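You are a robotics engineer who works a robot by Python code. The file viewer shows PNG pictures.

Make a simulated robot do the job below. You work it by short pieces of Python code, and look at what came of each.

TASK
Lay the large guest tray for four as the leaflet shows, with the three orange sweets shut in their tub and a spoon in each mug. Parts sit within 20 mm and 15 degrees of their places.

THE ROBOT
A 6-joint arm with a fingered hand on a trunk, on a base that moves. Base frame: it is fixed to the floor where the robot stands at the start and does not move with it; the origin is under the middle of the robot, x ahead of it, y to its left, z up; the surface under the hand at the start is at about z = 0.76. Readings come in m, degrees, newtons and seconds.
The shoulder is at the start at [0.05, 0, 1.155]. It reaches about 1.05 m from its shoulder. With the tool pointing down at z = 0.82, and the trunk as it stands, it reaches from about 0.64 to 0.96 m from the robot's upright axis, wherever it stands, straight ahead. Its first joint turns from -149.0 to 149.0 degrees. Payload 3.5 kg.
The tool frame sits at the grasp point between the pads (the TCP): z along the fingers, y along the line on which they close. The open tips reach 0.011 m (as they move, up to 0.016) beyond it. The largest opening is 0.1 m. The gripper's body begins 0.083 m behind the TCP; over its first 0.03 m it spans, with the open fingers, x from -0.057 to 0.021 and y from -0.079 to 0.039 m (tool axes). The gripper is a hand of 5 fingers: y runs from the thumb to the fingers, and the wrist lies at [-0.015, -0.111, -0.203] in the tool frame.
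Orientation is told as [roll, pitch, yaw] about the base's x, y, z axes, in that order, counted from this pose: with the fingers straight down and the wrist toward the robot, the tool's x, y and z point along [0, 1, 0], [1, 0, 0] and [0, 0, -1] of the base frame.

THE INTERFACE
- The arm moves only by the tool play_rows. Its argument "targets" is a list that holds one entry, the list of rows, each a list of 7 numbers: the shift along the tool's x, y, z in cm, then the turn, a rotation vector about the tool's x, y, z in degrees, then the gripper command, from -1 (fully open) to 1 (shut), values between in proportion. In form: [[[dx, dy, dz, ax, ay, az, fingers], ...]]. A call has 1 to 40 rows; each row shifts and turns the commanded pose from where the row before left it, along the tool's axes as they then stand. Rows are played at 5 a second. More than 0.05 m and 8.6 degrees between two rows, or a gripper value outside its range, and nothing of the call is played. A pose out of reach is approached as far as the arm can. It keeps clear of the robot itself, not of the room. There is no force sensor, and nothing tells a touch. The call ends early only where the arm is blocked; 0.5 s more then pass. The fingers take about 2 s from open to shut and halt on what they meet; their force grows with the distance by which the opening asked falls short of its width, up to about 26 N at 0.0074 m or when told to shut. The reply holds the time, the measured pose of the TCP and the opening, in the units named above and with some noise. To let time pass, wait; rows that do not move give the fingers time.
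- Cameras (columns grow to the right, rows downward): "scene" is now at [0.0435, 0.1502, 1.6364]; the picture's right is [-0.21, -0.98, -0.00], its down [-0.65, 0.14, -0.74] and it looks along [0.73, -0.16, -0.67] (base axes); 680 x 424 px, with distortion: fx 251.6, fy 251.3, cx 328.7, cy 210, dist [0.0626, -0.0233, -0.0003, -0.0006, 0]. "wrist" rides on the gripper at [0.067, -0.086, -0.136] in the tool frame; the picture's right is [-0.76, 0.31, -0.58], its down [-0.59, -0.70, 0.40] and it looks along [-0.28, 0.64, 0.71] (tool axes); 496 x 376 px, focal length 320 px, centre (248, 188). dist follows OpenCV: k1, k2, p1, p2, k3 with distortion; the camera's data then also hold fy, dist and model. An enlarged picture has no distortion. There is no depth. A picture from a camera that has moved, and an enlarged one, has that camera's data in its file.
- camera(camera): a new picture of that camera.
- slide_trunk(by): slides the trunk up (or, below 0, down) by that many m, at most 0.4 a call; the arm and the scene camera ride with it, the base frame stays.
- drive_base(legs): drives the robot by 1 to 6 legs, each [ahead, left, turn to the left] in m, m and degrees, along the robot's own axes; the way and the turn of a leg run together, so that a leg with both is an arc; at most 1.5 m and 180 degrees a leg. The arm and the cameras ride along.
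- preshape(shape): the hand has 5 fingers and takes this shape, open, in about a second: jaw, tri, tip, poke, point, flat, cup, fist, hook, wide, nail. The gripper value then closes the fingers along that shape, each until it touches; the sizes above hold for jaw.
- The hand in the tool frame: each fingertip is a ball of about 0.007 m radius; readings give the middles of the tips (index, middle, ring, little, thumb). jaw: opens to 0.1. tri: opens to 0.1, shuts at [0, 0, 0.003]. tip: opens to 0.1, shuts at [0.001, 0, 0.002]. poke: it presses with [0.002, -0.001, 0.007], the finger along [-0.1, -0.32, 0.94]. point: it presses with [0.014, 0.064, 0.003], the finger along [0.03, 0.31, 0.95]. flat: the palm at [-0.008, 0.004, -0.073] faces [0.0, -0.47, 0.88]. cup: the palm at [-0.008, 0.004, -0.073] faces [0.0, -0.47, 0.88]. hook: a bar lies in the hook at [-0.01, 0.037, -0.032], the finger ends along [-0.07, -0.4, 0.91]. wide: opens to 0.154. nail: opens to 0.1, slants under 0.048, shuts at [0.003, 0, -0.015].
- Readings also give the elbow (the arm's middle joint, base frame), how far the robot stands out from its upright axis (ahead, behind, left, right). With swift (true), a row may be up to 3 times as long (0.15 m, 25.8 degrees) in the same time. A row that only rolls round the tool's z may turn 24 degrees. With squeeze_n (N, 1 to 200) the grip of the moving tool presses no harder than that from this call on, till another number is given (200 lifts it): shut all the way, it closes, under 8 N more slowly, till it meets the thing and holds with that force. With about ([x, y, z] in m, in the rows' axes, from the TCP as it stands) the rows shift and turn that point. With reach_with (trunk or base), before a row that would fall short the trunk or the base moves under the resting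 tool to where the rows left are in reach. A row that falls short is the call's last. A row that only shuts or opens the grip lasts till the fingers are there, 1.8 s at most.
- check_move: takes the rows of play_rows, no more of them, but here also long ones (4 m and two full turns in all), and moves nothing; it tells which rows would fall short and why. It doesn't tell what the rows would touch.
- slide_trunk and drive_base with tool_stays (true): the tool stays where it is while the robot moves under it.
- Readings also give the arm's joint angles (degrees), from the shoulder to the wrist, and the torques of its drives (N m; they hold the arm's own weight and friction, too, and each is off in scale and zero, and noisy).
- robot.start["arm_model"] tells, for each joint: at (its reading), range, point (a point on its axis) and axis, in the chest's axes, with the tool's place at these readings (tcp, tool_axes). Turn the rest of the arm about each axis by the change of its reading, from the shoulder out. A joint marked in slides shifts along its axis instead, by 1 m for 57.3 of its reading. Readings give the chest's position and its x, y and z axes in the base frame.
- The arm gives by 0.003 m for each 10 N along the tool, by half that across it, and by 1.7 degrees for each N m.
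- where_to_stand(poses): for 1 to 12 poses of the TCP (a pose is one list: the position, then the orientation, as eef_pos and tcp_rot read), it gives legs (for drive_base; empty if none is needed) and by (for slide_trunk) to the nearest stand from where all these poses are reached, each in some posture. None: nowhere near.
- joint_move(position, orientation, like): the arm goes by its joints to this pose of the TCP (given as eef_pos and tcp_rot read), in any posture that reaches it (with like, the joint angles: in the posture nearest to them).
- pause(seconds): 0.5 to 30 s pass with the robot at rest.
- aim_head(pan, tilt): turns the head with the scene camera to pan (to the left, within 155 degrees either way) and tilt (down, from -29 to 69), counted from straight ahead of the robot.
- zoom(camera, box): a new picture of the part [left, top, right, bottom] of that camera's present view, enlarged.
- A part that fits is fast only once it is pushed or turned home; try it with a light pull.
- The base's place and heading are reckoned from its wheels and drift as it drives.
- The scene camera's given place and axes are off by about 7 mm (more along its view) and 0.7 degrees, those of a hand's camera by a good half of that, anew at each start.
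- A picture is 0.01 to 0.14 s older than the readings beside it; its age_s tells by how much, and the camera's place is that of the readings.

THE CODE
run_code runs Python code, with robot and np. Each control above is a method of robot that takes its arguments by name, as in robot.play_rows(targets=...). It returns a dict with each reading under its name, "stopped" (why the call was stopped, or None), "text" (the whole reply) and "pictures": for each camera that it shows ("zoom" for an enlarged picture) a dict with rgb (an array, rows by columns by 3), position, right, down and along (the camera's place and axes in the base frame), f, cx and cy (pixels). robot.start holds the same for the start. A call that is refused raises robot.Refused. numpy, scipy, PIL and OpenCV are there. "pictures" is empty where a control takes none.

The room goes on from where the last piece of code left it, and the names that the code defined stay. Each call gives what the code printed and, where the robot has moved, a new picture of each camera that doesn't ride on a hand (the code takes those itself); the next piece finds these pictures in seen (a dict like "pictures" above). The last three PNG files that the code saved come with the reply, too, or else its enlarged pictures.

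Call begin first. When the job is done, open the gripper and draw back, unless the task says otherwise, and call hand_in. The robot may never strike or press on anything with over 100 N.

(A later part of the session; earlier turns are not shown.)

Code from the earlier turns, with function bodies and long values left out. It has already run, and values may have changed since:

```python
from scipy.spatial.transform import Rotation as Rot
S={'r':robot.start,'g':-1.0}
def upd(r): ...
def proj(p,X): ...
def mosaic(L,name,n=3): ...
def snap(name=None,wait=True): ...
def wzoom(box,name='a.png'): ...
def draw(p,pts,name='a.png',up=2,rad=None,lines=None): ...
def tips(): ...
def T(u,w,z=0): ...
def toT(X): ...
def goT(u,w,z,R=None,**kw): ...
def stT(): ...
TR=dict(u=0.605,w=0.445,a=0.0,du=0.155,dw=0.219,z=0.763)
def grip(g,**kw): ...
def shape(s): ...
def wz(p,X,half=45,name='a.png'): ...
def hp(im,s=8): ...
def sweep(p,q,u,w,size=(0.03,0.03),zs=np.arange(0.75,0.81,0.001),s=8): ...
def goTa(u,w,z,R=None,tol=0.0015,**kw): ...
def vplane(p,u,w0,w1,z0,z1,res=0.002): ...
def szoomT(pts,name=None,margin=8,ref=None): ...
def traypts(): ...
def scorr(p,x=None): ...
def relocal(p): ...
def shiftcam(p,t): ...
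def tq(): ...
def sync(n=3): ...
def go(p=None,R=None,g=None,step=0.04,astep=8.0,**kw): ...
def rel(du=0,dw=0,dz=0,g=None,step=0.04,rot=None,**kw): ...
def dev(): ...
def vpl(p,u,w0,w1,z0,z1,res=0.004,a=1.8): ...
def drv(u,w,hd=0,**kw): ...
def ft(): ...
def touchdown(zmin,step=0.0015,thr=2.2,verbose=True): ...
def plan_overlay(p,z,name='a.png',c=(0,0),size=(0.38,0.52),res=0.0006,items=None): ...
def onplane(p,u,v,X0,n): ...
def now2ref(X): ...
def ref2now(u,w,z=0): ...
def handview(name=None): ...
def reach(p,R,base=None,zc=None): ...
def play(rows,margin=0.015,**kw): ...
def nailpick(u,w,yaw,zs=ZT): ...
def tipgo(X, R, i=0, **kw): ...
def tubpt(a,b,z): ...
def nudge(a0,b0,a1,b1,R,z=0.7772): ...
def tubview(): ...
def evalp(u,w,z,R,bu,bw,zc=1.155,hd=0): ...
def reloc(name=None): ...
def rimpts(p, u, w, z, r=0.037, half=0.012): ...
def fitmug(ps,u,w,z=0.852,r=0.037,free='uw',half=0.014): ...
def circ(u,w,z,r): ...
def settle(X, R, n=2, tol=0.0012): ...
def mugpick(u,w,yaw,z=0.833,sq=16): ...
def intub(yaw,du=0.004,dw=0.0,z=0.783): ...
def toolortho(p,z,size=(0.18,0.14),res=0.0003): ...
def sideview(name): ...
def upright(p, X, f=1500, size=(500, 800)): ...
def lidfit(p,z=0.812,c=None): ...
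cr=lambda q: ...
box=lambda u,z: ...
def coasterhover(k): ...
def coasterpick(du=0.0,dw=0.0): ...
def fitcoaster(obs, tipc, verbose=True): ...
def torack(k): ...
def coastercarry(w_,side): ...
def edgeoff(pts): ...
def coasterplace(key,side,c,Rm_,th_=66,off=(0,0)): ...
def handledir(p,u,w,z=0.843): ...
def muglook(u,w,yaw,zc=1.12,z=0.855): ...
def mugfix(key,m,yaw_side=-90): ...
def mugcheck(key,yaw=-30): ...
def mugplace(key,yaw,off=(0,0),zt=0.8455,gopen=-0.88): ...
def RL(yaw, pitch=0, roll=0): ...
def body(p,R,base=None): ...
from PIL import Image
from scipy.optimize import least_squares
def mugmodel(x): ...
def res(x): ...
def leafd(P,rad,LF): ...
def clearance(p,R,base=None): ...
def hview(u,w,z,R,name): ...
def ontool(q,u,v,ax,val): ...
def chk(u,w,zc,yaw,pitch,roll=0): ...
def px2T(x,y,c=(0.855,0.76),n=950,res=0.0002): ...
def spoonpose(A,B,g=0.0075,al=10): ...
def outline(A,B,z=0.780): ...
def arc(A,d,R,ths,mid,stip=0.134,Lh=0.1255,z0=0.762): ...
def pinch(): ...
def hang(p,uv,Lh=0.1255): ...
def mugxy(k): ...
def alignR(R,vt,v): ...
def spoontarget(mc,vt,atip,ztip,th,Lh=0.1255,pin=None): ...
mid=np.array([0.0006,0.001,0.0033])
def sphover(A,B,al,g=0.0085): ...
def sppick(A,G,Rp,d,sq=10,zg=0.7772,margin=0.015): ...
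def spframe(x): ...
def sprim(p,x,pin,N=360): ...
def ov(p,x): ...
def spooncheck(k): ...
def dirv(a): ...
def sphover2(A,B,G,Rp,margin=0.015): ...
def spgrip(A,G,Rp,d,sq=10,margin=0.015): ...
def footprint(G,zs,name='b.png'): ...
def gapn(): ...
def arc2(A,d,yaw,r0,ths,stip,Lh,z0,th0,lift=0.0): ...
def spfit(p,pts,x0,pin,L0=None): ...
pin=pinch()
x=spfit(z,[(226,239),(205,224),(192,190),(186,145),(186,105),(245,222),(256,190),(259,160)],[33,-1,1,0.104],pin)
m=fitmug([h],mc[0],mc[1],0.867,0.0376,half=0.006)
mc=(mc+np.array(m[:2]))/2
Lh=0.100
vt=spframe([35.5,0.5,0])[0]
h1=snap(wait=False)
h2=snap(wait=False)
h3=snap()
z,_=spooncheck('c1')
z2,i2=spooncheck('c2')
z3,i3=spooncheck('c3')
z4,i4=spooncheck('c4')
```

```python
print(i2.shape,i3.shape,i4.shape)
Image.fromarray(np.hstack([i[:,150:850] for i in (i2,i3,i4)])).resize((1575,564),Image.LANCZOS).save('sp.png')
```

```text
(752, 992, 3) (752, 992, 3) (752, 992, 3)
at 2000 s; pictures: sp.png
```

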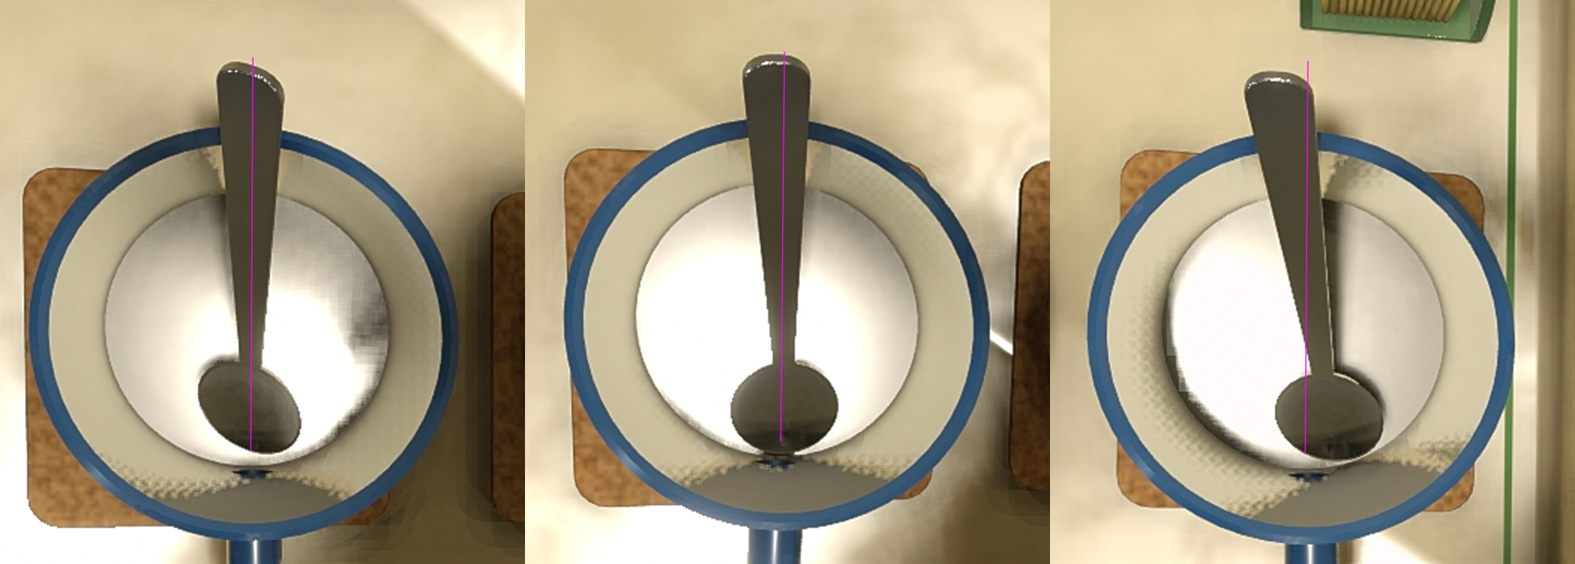

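```python
def spworld(x):
    # x: handle tip u,w,z, azimuth of the handle (deg), incline, roll -> tip, d (to the bowl), width axis (to the right), normal; table frame
    az,th,r=np.radians(x[3:6]); ah=np.array([np.cos(az),np.sin(az),0]); up=np.array([0,0,1.])
    d=-np.cos(th)*ah-np.sin(th)*up; w0=np.array([np.sin(az),-np.cos(az),0]); n0=-np.sin(th)*ah+np.cos(th)*up
    return np.array(x[:3]),d,w0*np.cos(r)+n0*np.sin(r),n0*np.cos(r)-w0*np.sin(r)
def spout(x,N=1):
    A,d,w,n=spworld(x); t=np.linspace(0,np.pi,12*N+1); s=np.linspace(0.094,0.005,10*N)
    hw=lambda s:0.0059-(s-0.005)/0.089*0.0036
    H=[(a,hw(a)) for a in s]+[(0.005-0.005*np.sin(a),0.0059*np.cos(a)) for a in t]+[(a,-hw(a)) for a in s[::-1]]
    Hh=np.array([T(*(A+a*d+b*w+0.001*n)) for a,b in H]); t=np.linspace(0,2*np.pi,40*N)
    Bb=np.array([T(*(A+(0.1145-0.0205*np.cos(a))*d+0.0132*np.sin(a)*w+0.0015*n)) for a in t]); return Hh,Bb
mc=np.array([0.5162,0.5614]); ah=dirv(TR['a'])
x2=np.array([*(mc+0.0485*ah),0.886,TR['a'],54,20])
grip(0.3); grip(0.6)
def sptool(x,inh=40,g=0.009,back=0.0):
    A,d,w,n=spworld(x); a=np.radians(inh)
    dz=T(*d)*np.sin(a)-T(*n)*np.cos(a); y=T(*w); R=np.stack([np.cross(y,dz),y,dz],1)
    return T(*(A+(g-back)*d))-R@mid,R
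p,R=sptool(x2,back=0.03); print(toT(p),reach(p,R),np.round(toT(R.T),2))
goT(0.58,0.56,1.0,RL(TR['a']-90,0,10)); go(p+[0,0,0.04],R); go(p,R,step=0.01)
H=snap(); Hz=wz(H,T(*x2[:2],0.875),70,'c.png')
a=draw(z2,None,None,1,lines=spout(x2)); b=draw(Hz,tips()[[0,4]],None,1,rad=0.007,lines=list(spout(x2))+[circ(*mc,0.867,0.0376)])
Image.fromarray(np.hstack([a,b])).resize((1984,752),Image.LANCZOS).save('sp.png')
```

```text
[0.5755 0.5699 0.9057] (0.656, 83.8) [[ 0.96 -0.12  0.26]
 [-0.17 -0.96  0.2 ]
 [ 0.23 -0.24 -0.94]]
at 2009 s; pictures: scene, c.png, sp.png
```

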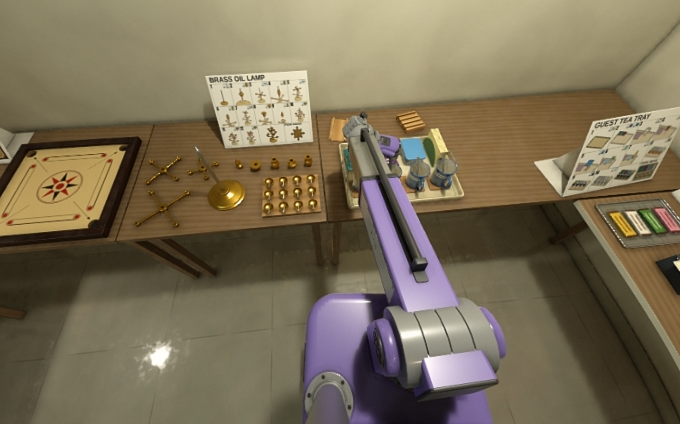

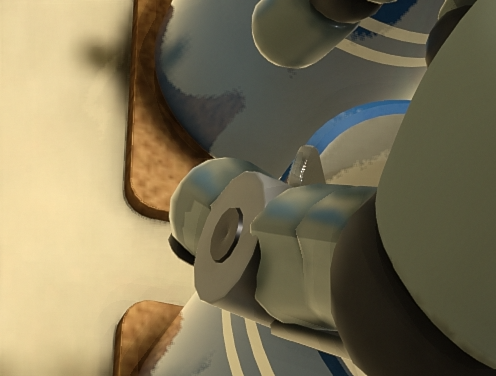

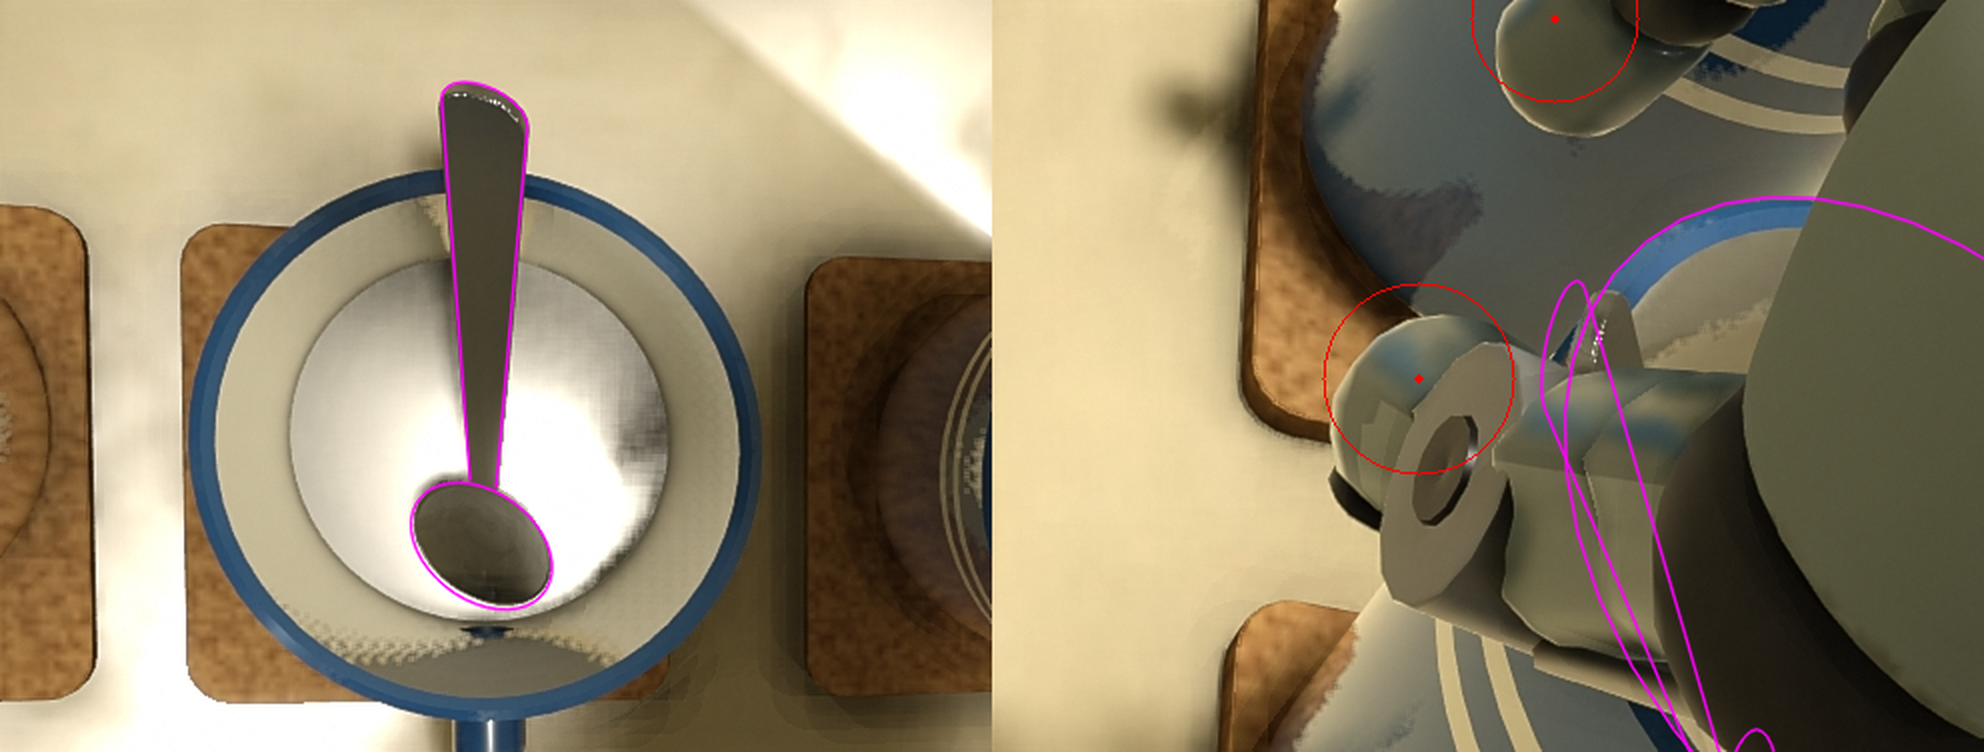

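```python
A_,d_,w_,n_=spworld(x2); x2[:3]+=0.0015*n_
go(*sptool(x2,back=0.01),step=0.004); go(*sptool(x2),step=0.002); upd(robot.pause(seconds=0.5)); print(dev(),tq()[1],toT(tips()[[0,4]]))
z=wzoom([205,200,305,296],'b.png'); draw(z,[z['tp']+z['tR']@np.array(S['r']['fingertips'][i]) for i in (0,4)],'a.png',2,rad=0.007,lines=list(spout(x2))+[circ(*mc,0.867,0.0376)]);
```

```text
[ 0.3  0.3 -0.6] 14.43 [[0.555  0.5512 0.8809]
 [0.5611 0.5853 0.8755]]
at 2012 s; pictures: scene, b.png, a.png
```

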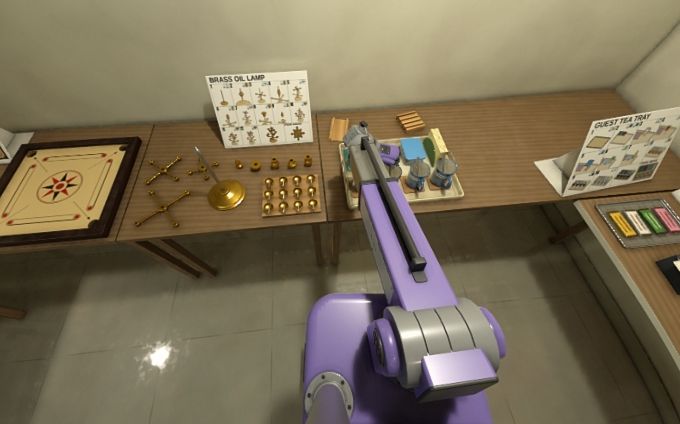

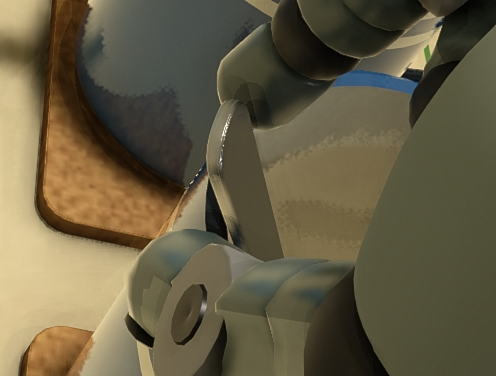

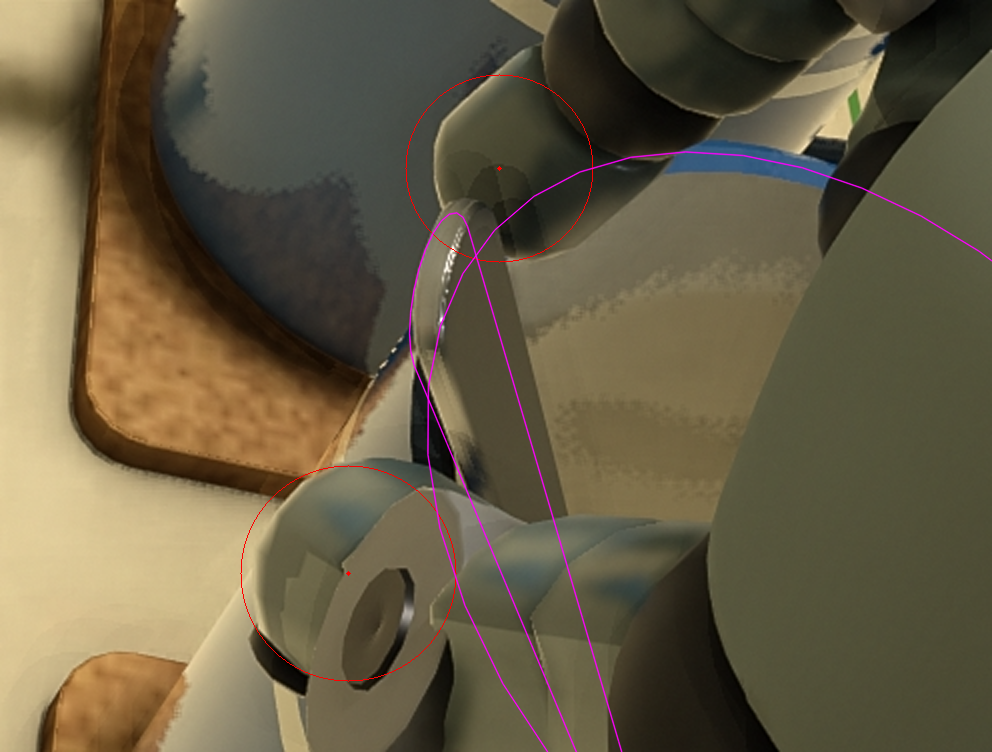

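```python
x2[:3]+=0.0013*n_; go(*sptool(x2),step=0.002)
grip(1,squeeze_n=6); upd(robot.pause(seconds=0.5)); print(ft(),gapn())
za=wzoom([205,200,305,296],'b.png')
if gapn()>0.004:
    x2b=x2.copy(); x2b[5]=0
    go(*sptool(x2,back=0.0015),step=0.001); go(*sptool(x2b,back=0.0015),step=0.002,astep=2); upd(robot.pause(seconds=0.5)); print(ft(),gapn())
    zb=wzoom([205,200,305,296],'b.png'); zc=wzoom([230,270,350,360],'c.png'); mosaic([za,zb,zc],'sp.png',3)
```

```text
[[2, 9, 2], [-8, -14, -42], [-24, -19, -51], [-32, -17, -58], [0, -7, 1]] 0.0025
at 2015 s; pictures: scene, b.png
```

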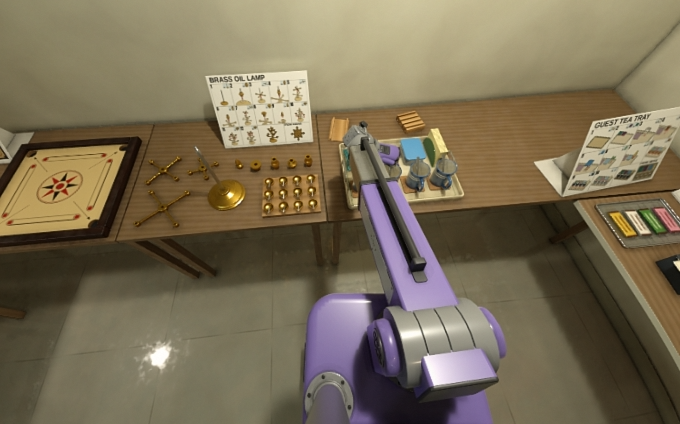

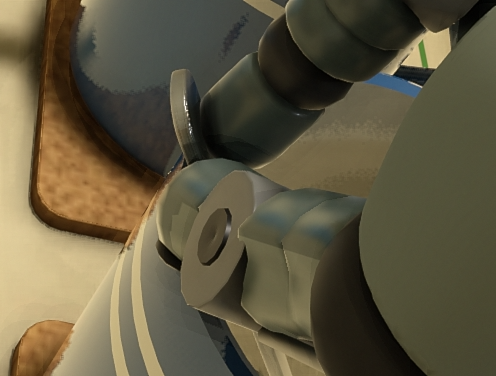

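```python
zc=wzoom([230,270,350,360],'c.png')
play([[0,0,0,0,0.001,0,float(g)] for g in np.linspace(0.95,0.6,10)]); upd(robot.pause(seconds=0.5)); print(ft())
zb=wzoom([205,200,305,296],'b.png'); mosaic([zc,zb],'c.png',2)
go(*sptool(x2,back=0.03),step=0.004); rel(dz=0.05,step=0.02)
goT(mc[0]+0.07,mc[1],1.01,RL(-50,10,10),squeeze_n=200)
z2,i2=spooncheck('c2')
```

```text
[[1, 18, 3], [-9, -11, -32], [-23, -17, -41], [-33, -15, -49], [0, -18, 3]]
mug [0.5191 0.5611 0.867  0.0376] [85] med 0.00045
c2 mug off [ 0.004 -0.002]
at 2030 s; pictures: scene, c.png, b.png, a.png
```

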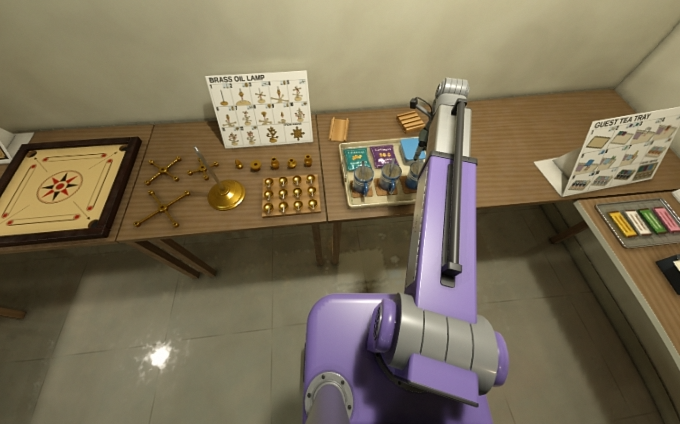

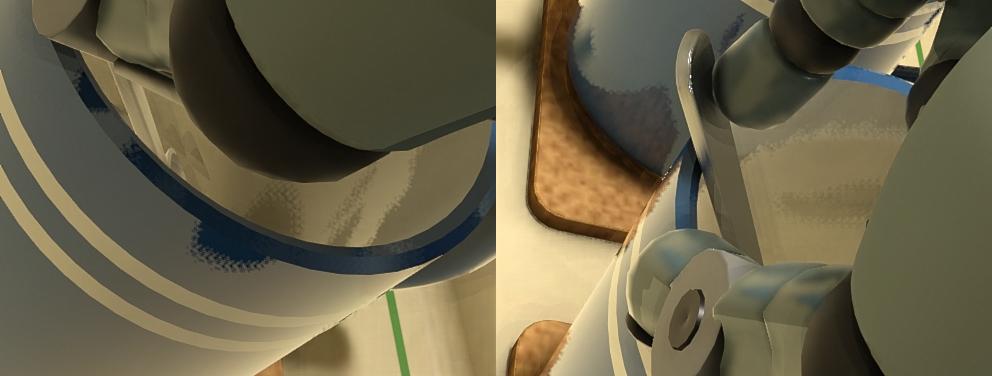

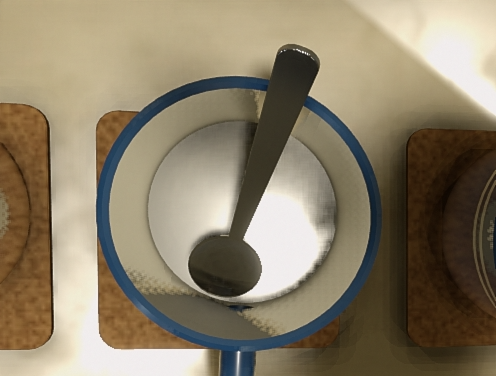

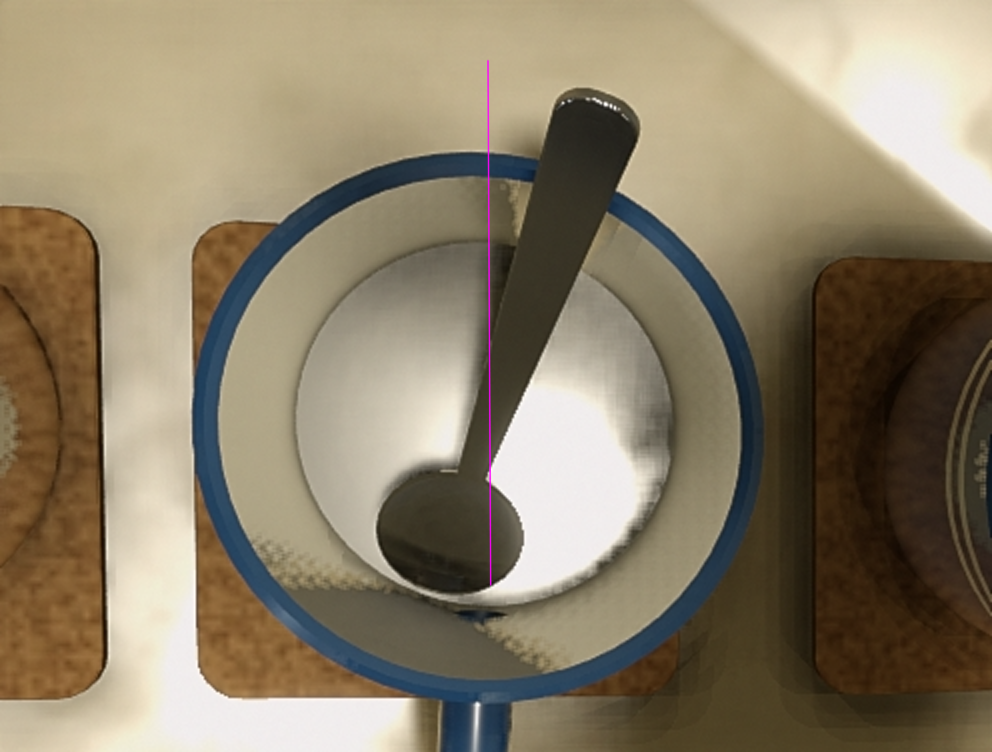

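```python
def spfitW(p,ptsH,ptsB,x0,name='sp.png',up=2):
    ptsH=np.array(ptsH,float)/up; ptsB=np.array(ptsB,float)/up
    def f(x):
        Hh,Bb=spout(x,20); o=[]
        for P,U in ((Hh,ptsH),(Bb,ptsB)): o+=list(np.linalg.norm(proj(p,P)[None]-U[:,None],axis=2).min(1))
        return np.r_[o,(x[2]-0.8865)/0.0003]
    s=least_squares(f,x0,x_scale=[.001,.001,.001,1,1,3],jac='3-point',diff_step=1e-4); x=s.x
    A,d,w,n=spworld(x); A0,d0,w0,n0=spworld([0,0,0,TR['a'],54,0])
    tot=np.degrees(Rot.from_matrix(np.stack([d,w,n],1)@np.stack([d0,w0,n0],1).T).magnitude())
    print(x,'az off',round(x[3]-TR['a'],1),'total',round(tot,1),'rms',np.sqrt(np.mean(s.fun**2)).round(2)); draw(p,None,name,2,lines=spout(x)); return x
mc=np.array([0.5191,0.5611])
x2=spfitW(z2,[(590,88),(556,97),(638,122),(540,160),(612,198),(500,315),(565,300),(460,465),(490,470)],[(376,530),(395,487),(440,470),(505,492),(524,537),(505,577),(455,594),(402,573)],[*(mc+0.048*dirv(TR['a']-18)),0.886,TR['a']-18,54,-15])
x4=spfitW(z4,[(455,95),(412,118),(500,122),(428,200),(506,190),(465,350),(520,350),(500,490),(527,490)],[(450,550),(470,510),(520,496),(575,520),(595,565),(575,602),(530,612),(475,592)],[0.587,0.35,0.886,TR['a']+8,54,12],name='sp4.png')
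```

```text
[  0.5669   0.5506   0.8865 -12.2459  52.8853  -0.8444] az off -18.6 total 17.9 rms 0.56
[ 0.5852  0.3512  0.8865 15.8686 53.5914 12.0787] az off 9.5 total 7.1 rms 0.68
at 2030 s; pictures: sp.png, sp4.png
```

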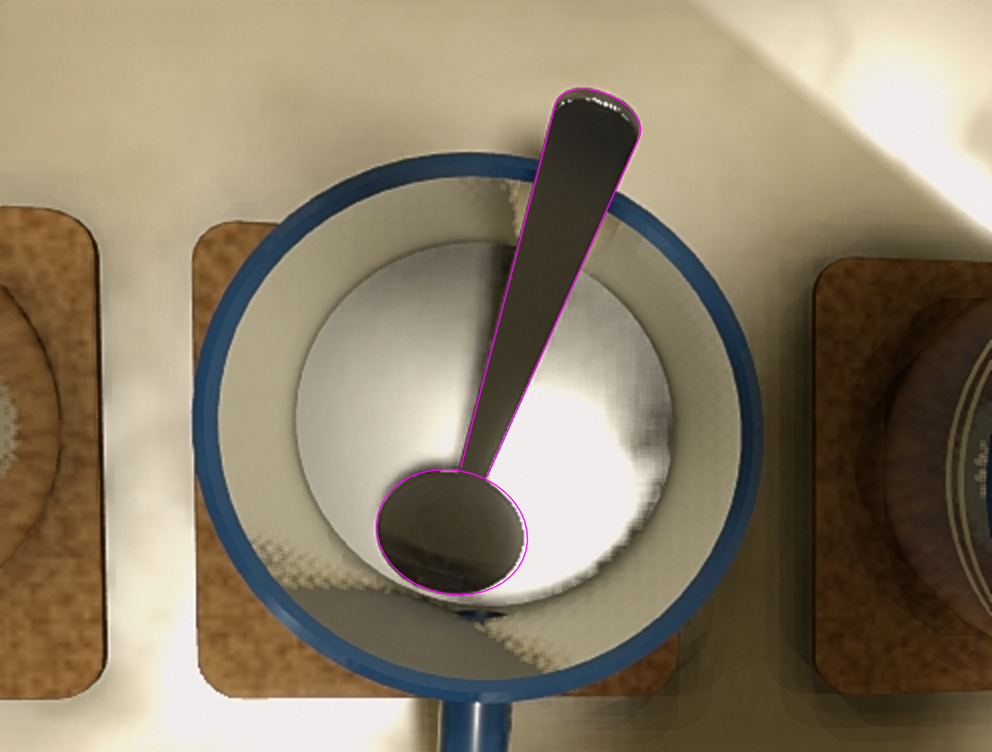

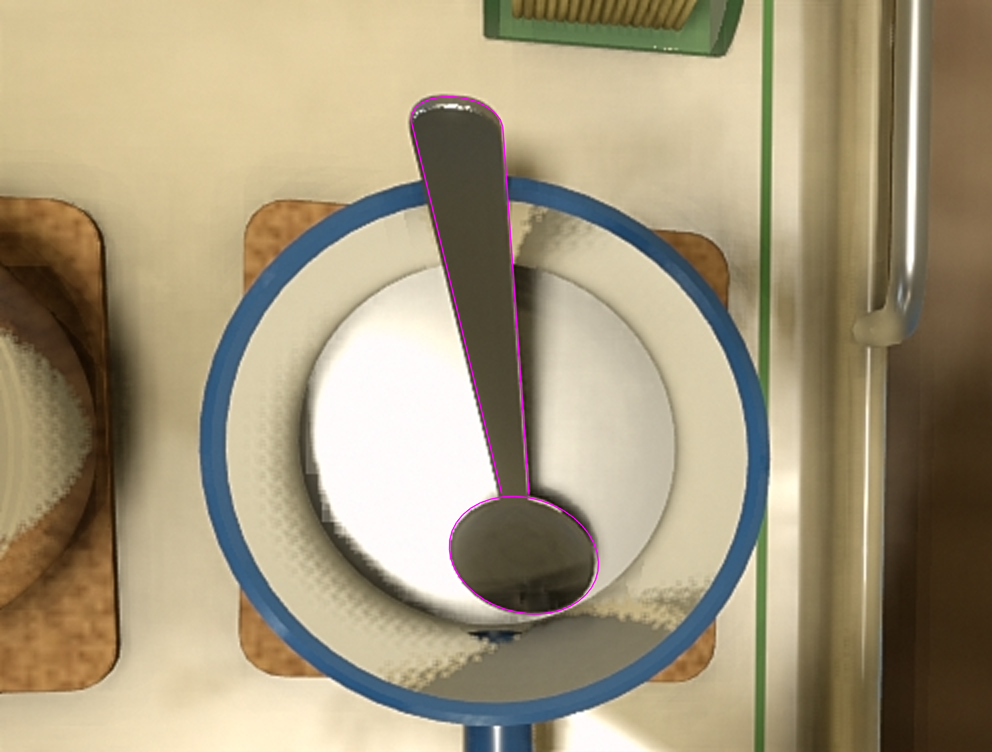

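```python
def xat(az,rad,roll=0,dn=-0.002):
    x=np.array([*(mc+rad*dirv(TR['a']+az)),0.8865,TR['a']+az,53.5,roll]); x[:3]+=dn*spworld(x)[3]; return x
rad=np.linalg.norm(x2[:2]-mc); az0=np.degrees(np.arctan2(*(x2[:2]-mc)[::-1]))-TR['a']; print(rad,az0)
grip(0.3); grip(0.56); upd(robot.pause(seconds=0.5)); print(ft())
p,R=sptool(xat(az0,rad),inh=35,g=0.007,back=0.03)
goT(0.58,0.56,1.0,RL(TR['a']-95,0,10)); go(p+[0,0,0.04],R); go(p,R,step=0.01)
go(*sptool(xat(az0,rad),inh=35,g=0.007,back=0.008),step=0.004); go(*sptool(xat(az0,rad),inh=35,g=0.007),step=0.002); upd(robot.pause(seconds=0.5)); print(dev(),tq()[1],toT(tips()[[0,4]]))
z=wzoom([205,200,305,296],'b.png'); draw(z,[z['tp']+z['tR']@np.array(S['r']['fingertips'][i]) for i in (0,4)],'a.png',2,rad=0.007,lines=list(spout(x2))+[circ(*mc,0.867,0.0376)]);
```

```text
0.04893136625220651 -18.69520631291421
[[0, 18, 3], [-10, -12, -32], [-24, -17, -41], [-34, -16, -49], [0, -18, 4]]
[ 0.2 -0.3 -0.9] 14.47 [[0.5602 0.5346 0.8788]
 [0.5679 0.5712 0.8791]]
at 2045 s; pictures: scene, b.png, a.png
```

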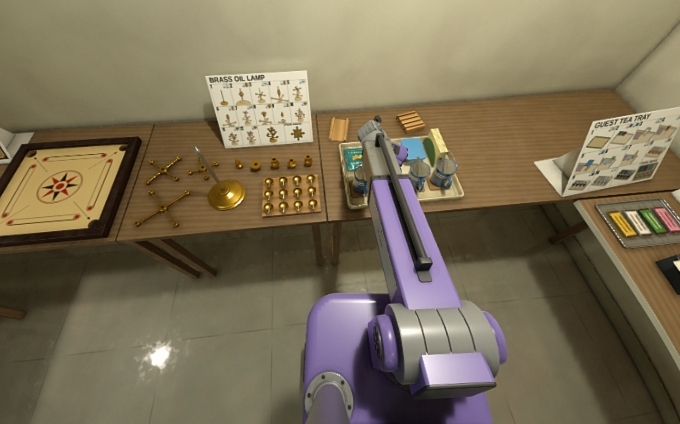

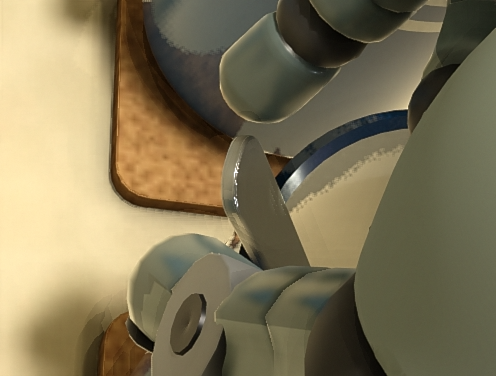

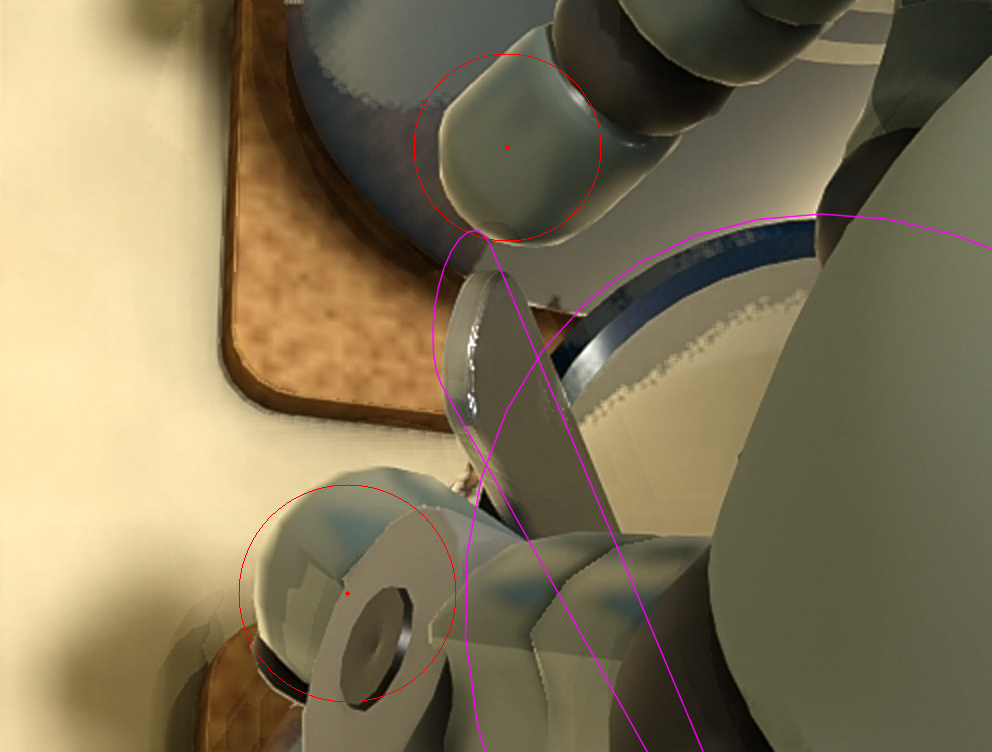

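```python
go(*sptool(xat(az0,rad,dn=-0.0005),inh=35,g=0.0105),step=0.0015)
ims=[]
for az in (-12,-6,0,4):
    go(*sptool(xat(az,rad,dn=-0.0005),inh=35,g=0.0105),step=0.001,astep=1.5); upd(robot.pause(seconds=0.5)); print(az,dev(),tq()[1])
    ims.append(wzoom([205,200,305,296],'b.png'))
mosaic(ims,'sp.png',2)
```

```text
-12 [ 1.1 -0.9 -2.1] 13.53
-6 [-1.  -0.4 -2.5] 13.8
0 [-0.   0.3 -0. ] 13.21
4 [-1.6 -1.1 -1.6] 12.94
at 2053 s; pictures: scene, b.png, sp.png
```

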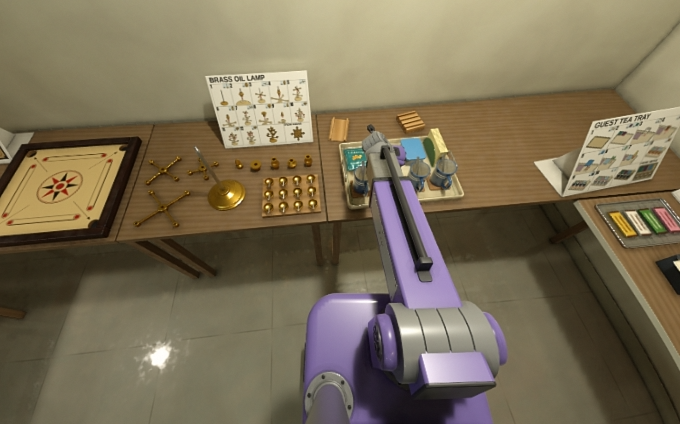

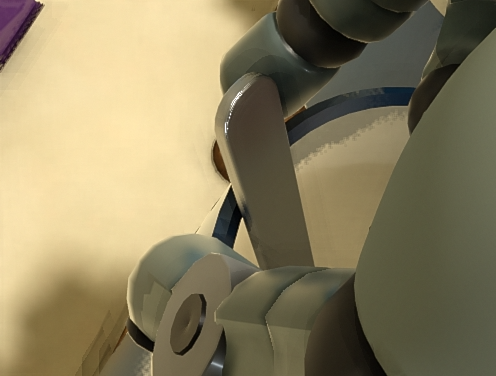

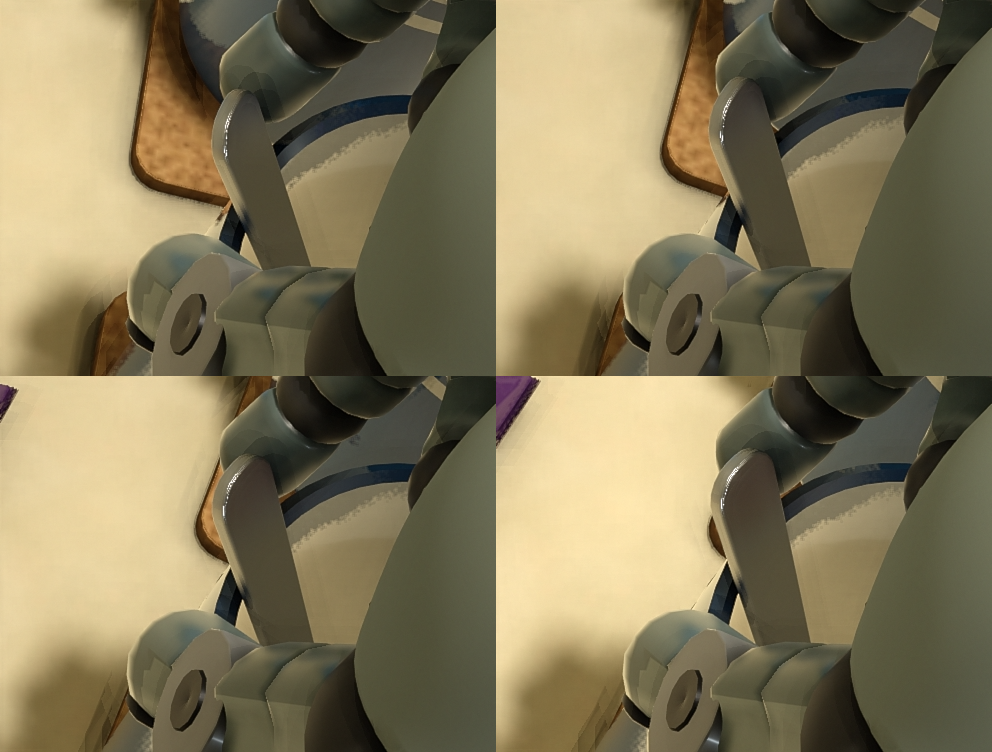

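```python
go(*sptool(xat(1,rad,dn=-0.0005),inh=35,g=0.0105),step=0.001); upd(robot.pause(seconds=0.5))
go(*sptool(xat(1,rad,dn=-0.0005),inh=35,g=0.0105,back=0.03),step=0.004); rel(dz=0.05,step=0.02)
goT(mc[0]+0.07,mc[1],1.01,RL(-50,10,10))
z2,i2=spooncheck('c2')
```

```text
mug [0.5185 0.5626 0.867  0.0376] [85] med 0.00049
c2 mug off [ 0.0035 -0.0004]
at 2061 s; pictures: scene, b.png, a.png
```

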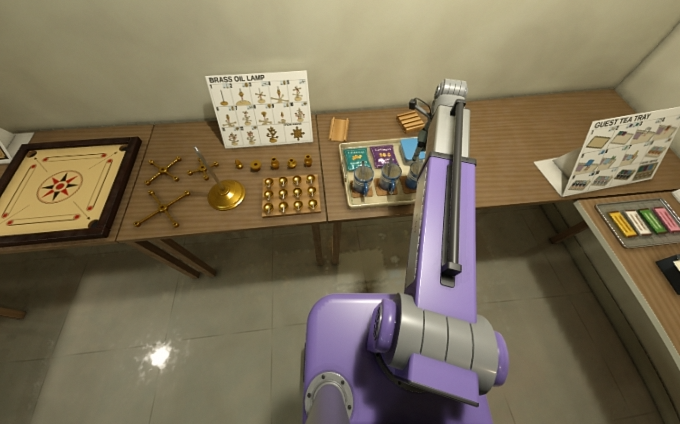

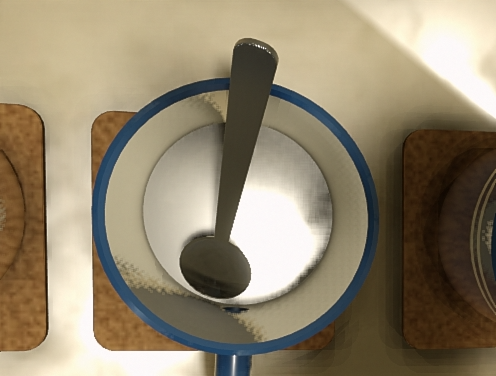

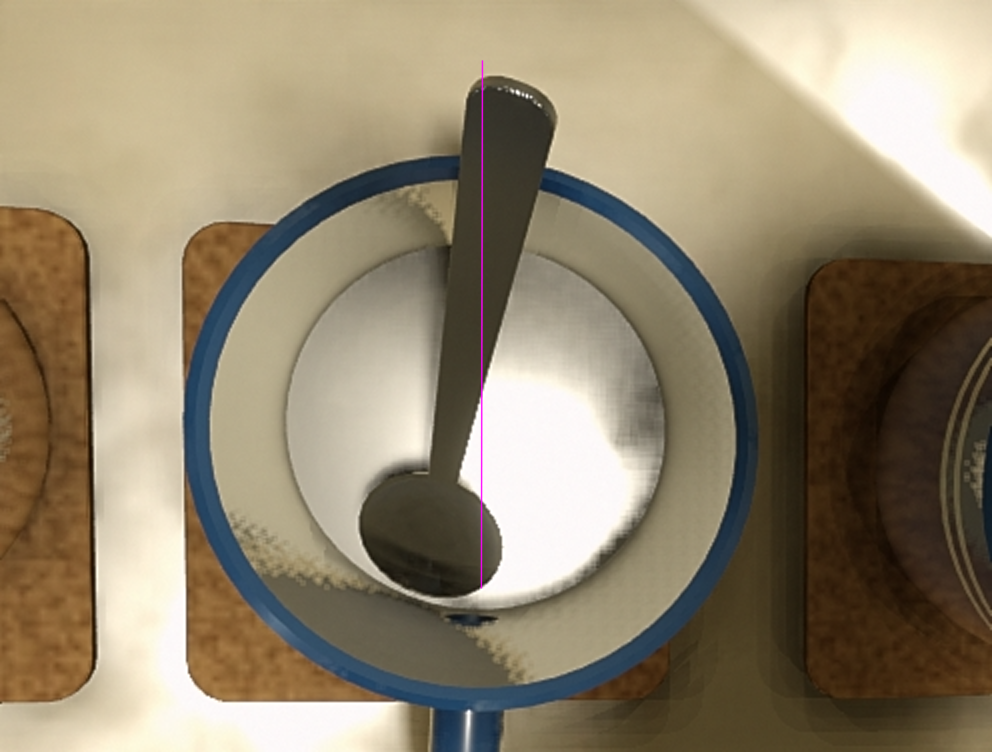

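```python
mc=np.array([0.5185,0.5626])
x2=spfitW(z2,[(497,76),(468,90),(555,115),(460,160),(545,175),(446,320),(503,320),(431,468),(459,475)],[(359,522),(375,486),(415,472),(478,492),(502,543),(487,582),(446,597),(385,575)],[*(mc+0.048*dirv(TR['a']-5)),0.886,TR['a']-10,54,8])
```

```text
[ 0.5658  0.563   0.8865 -4.7097 53.8319  6.6414] az off -11.0 total 16.9 rms 0.79
at 2061 s; pictures: sp.png
```

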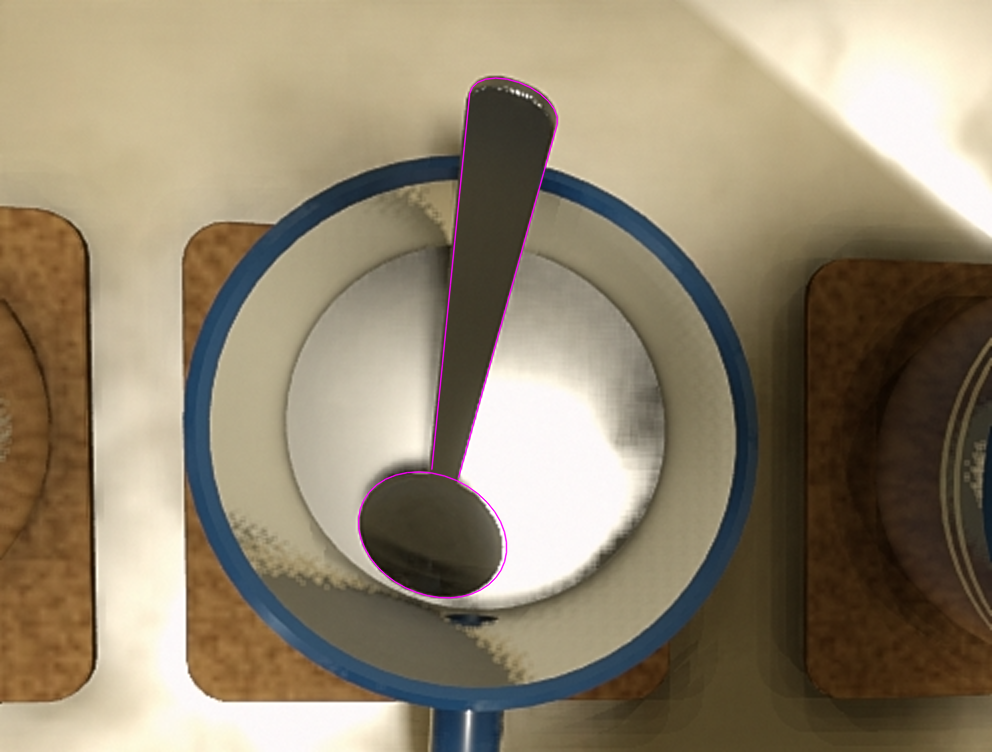

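```python
mid2=np.array([0.001,0.0,0.003])
def sptool2(x,g=0.010,back=0.0,dn=0.0015):
    A,d,w,n=spworld(x); zt=T(*d); y=-T(*n); R=np.stack([np.cross(y,zt),y,zt],1)
    return T(*(A+(g-back)*d+dn*n))-R@mid2,R
p,R=sptool2(x2,back=0.03); print(toT(p),reach(p,R),clearance(p,R),np.round(toT(R.T),2))
grip(0.3); grip(0.68); upd(robot.pause(seconds=0.5)); print(ft(),gapn())
go(p+[0,0,0.05],R); go(p,R,step=0.01); upd(robot.pause(seconds=0.5))
def hv(x,name='a.png',box=[185,195,305,310]):
    z=wzoom(box,'b.png'); draw(z,[z['tp']+z['tR']@np.array(S['r']['fingertips'][i]) for i in (0,4)],name,2,rad=0.007,lines=list(spout(x))+[circ(*mc,0.867,0.0376)]); return z
z=hv(x2); print(dev())
```

```text
[0.578  0.5611 0.906 ] (0.717, 83.2) (0.374, 0.341) [[ 0.17  0.98 -0.07]
 [ 0.79 -0.18 -0.59]
 [-0.59  0.05 -0.81]]
[[1, 15, 3], [-9, -12, -32], [-24, -17, -41], [-33, -16, -48], [0, -16, 2]] 0.0167
[ 1.5 -0.7 -0.1]
at 2071 s; pictures: scene, b.png, a.png
```

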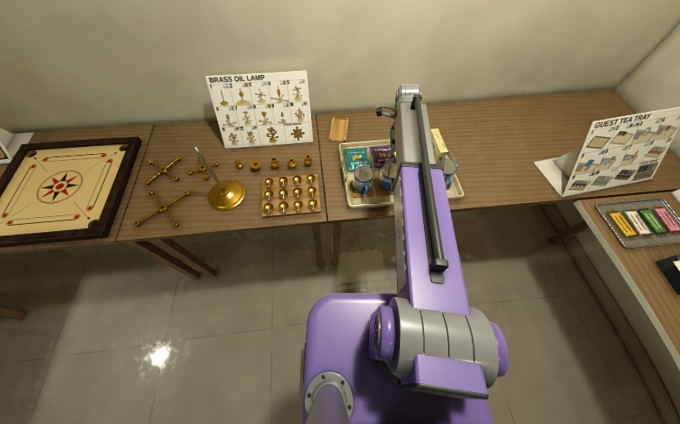

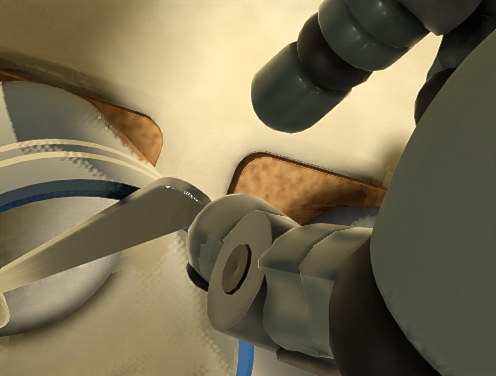

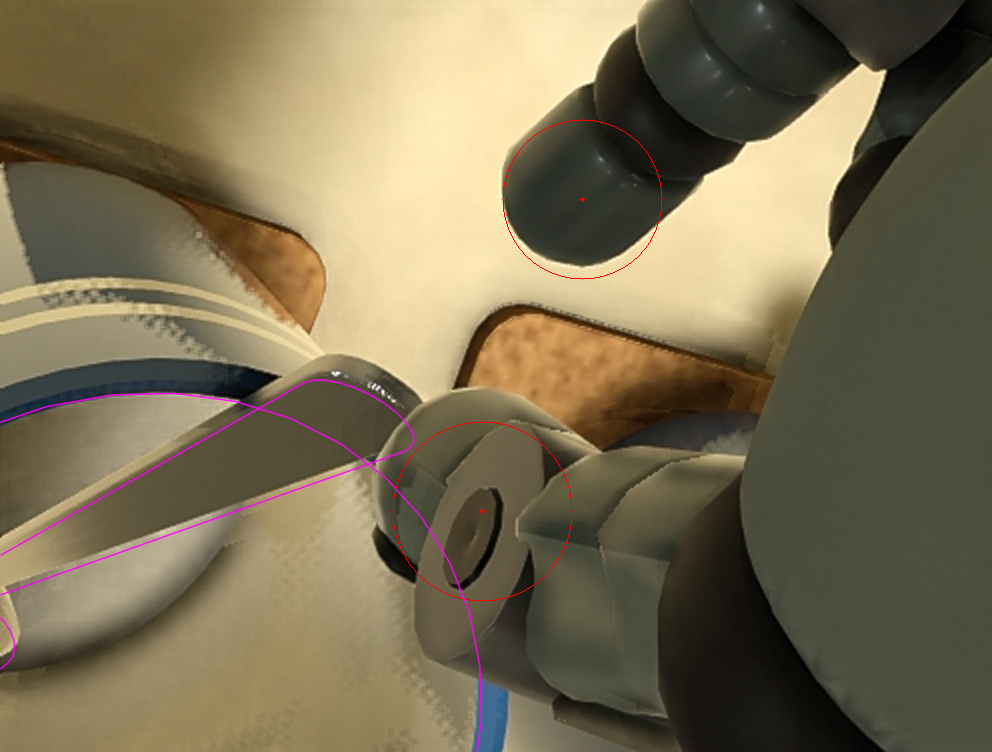

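```python
go(*sptool2(x2,back=0.01),step=0.004); go(*sptool2(x2),step=0.002); upd(robot.pause(seconds=0.5)); print(dev(),tq()[1])
za=hv(x2,'c.png',[160,195,305,330])
play([[0,0,0,0,0.001,0,float(g)] for g in np.linspace(0.72,0.88,5)],squeeze_n=5); grip(1); upd(robot.pause(seconds=0.5)); print(ft(),gapn(),dev())
zb=hv(x2,'a.png',[160,195,305,330]); mosaic([za,zb],'sp.png',2)
```

```text
[ 1.  -0.2 -1. ] 16.47
[[0, 16, 4], [-9, -12, -32], [-24, -17, -41], [-34, -16, -48], [0, -13, 3]] 0.0147 [ 1.  -0.2 -1. ]
at 2083 s; pictures: scene, b.png, a.png, sp.png
```

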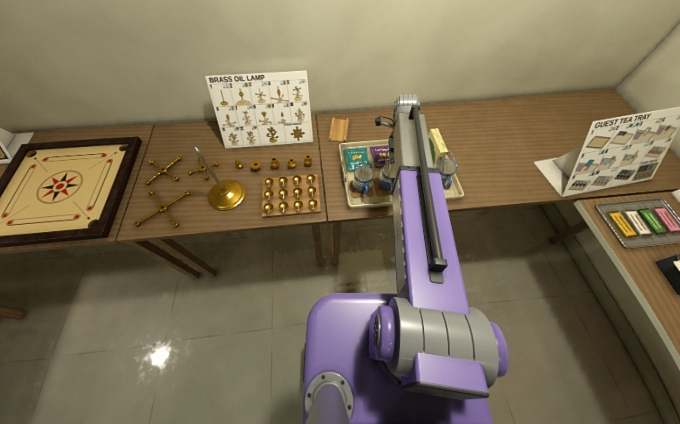

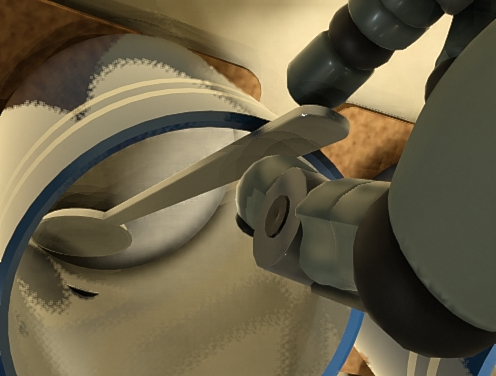

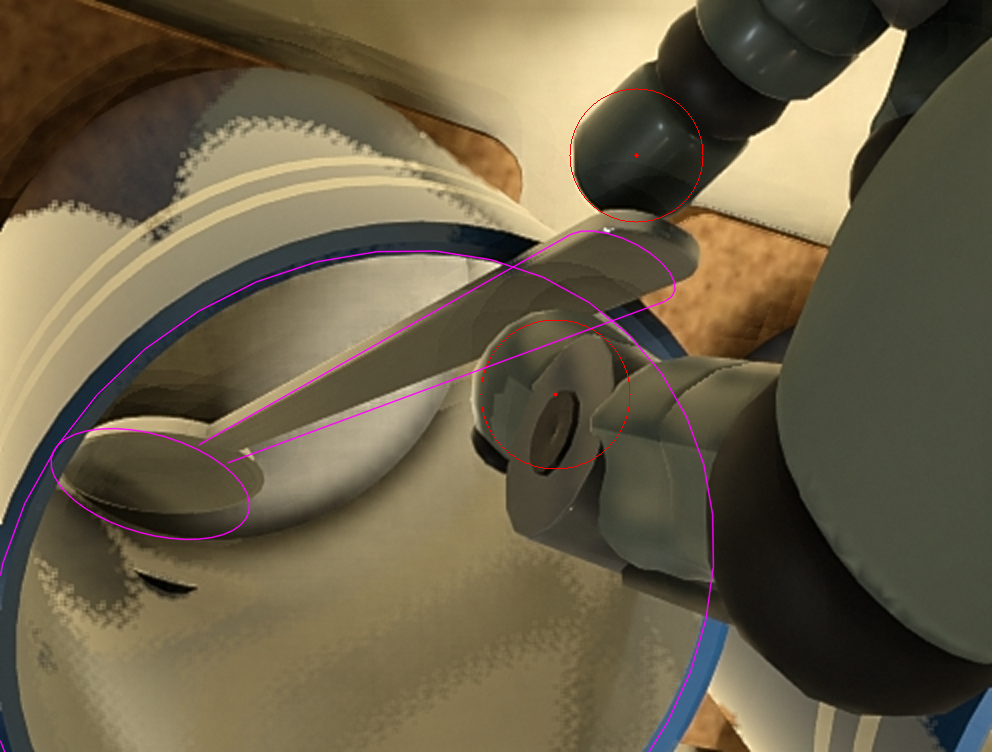

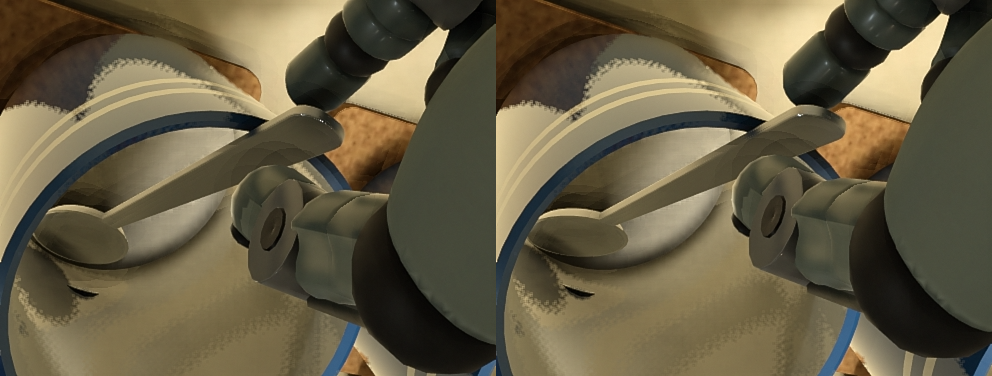

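```python
upd(robot.pause(seconds=1.5)); print(ft(),gapn(),S['g'])
zb=hv(x2,'a.png',[160,195,305,330])
```

```text
[[1, 11, 2], [-9, -12, -32], [-24, -17, -41], [-34, -16, -48], [0, -16, 3]] 0.013 1.0
at 2087 s; pictures: scene, b.png, a.png
```

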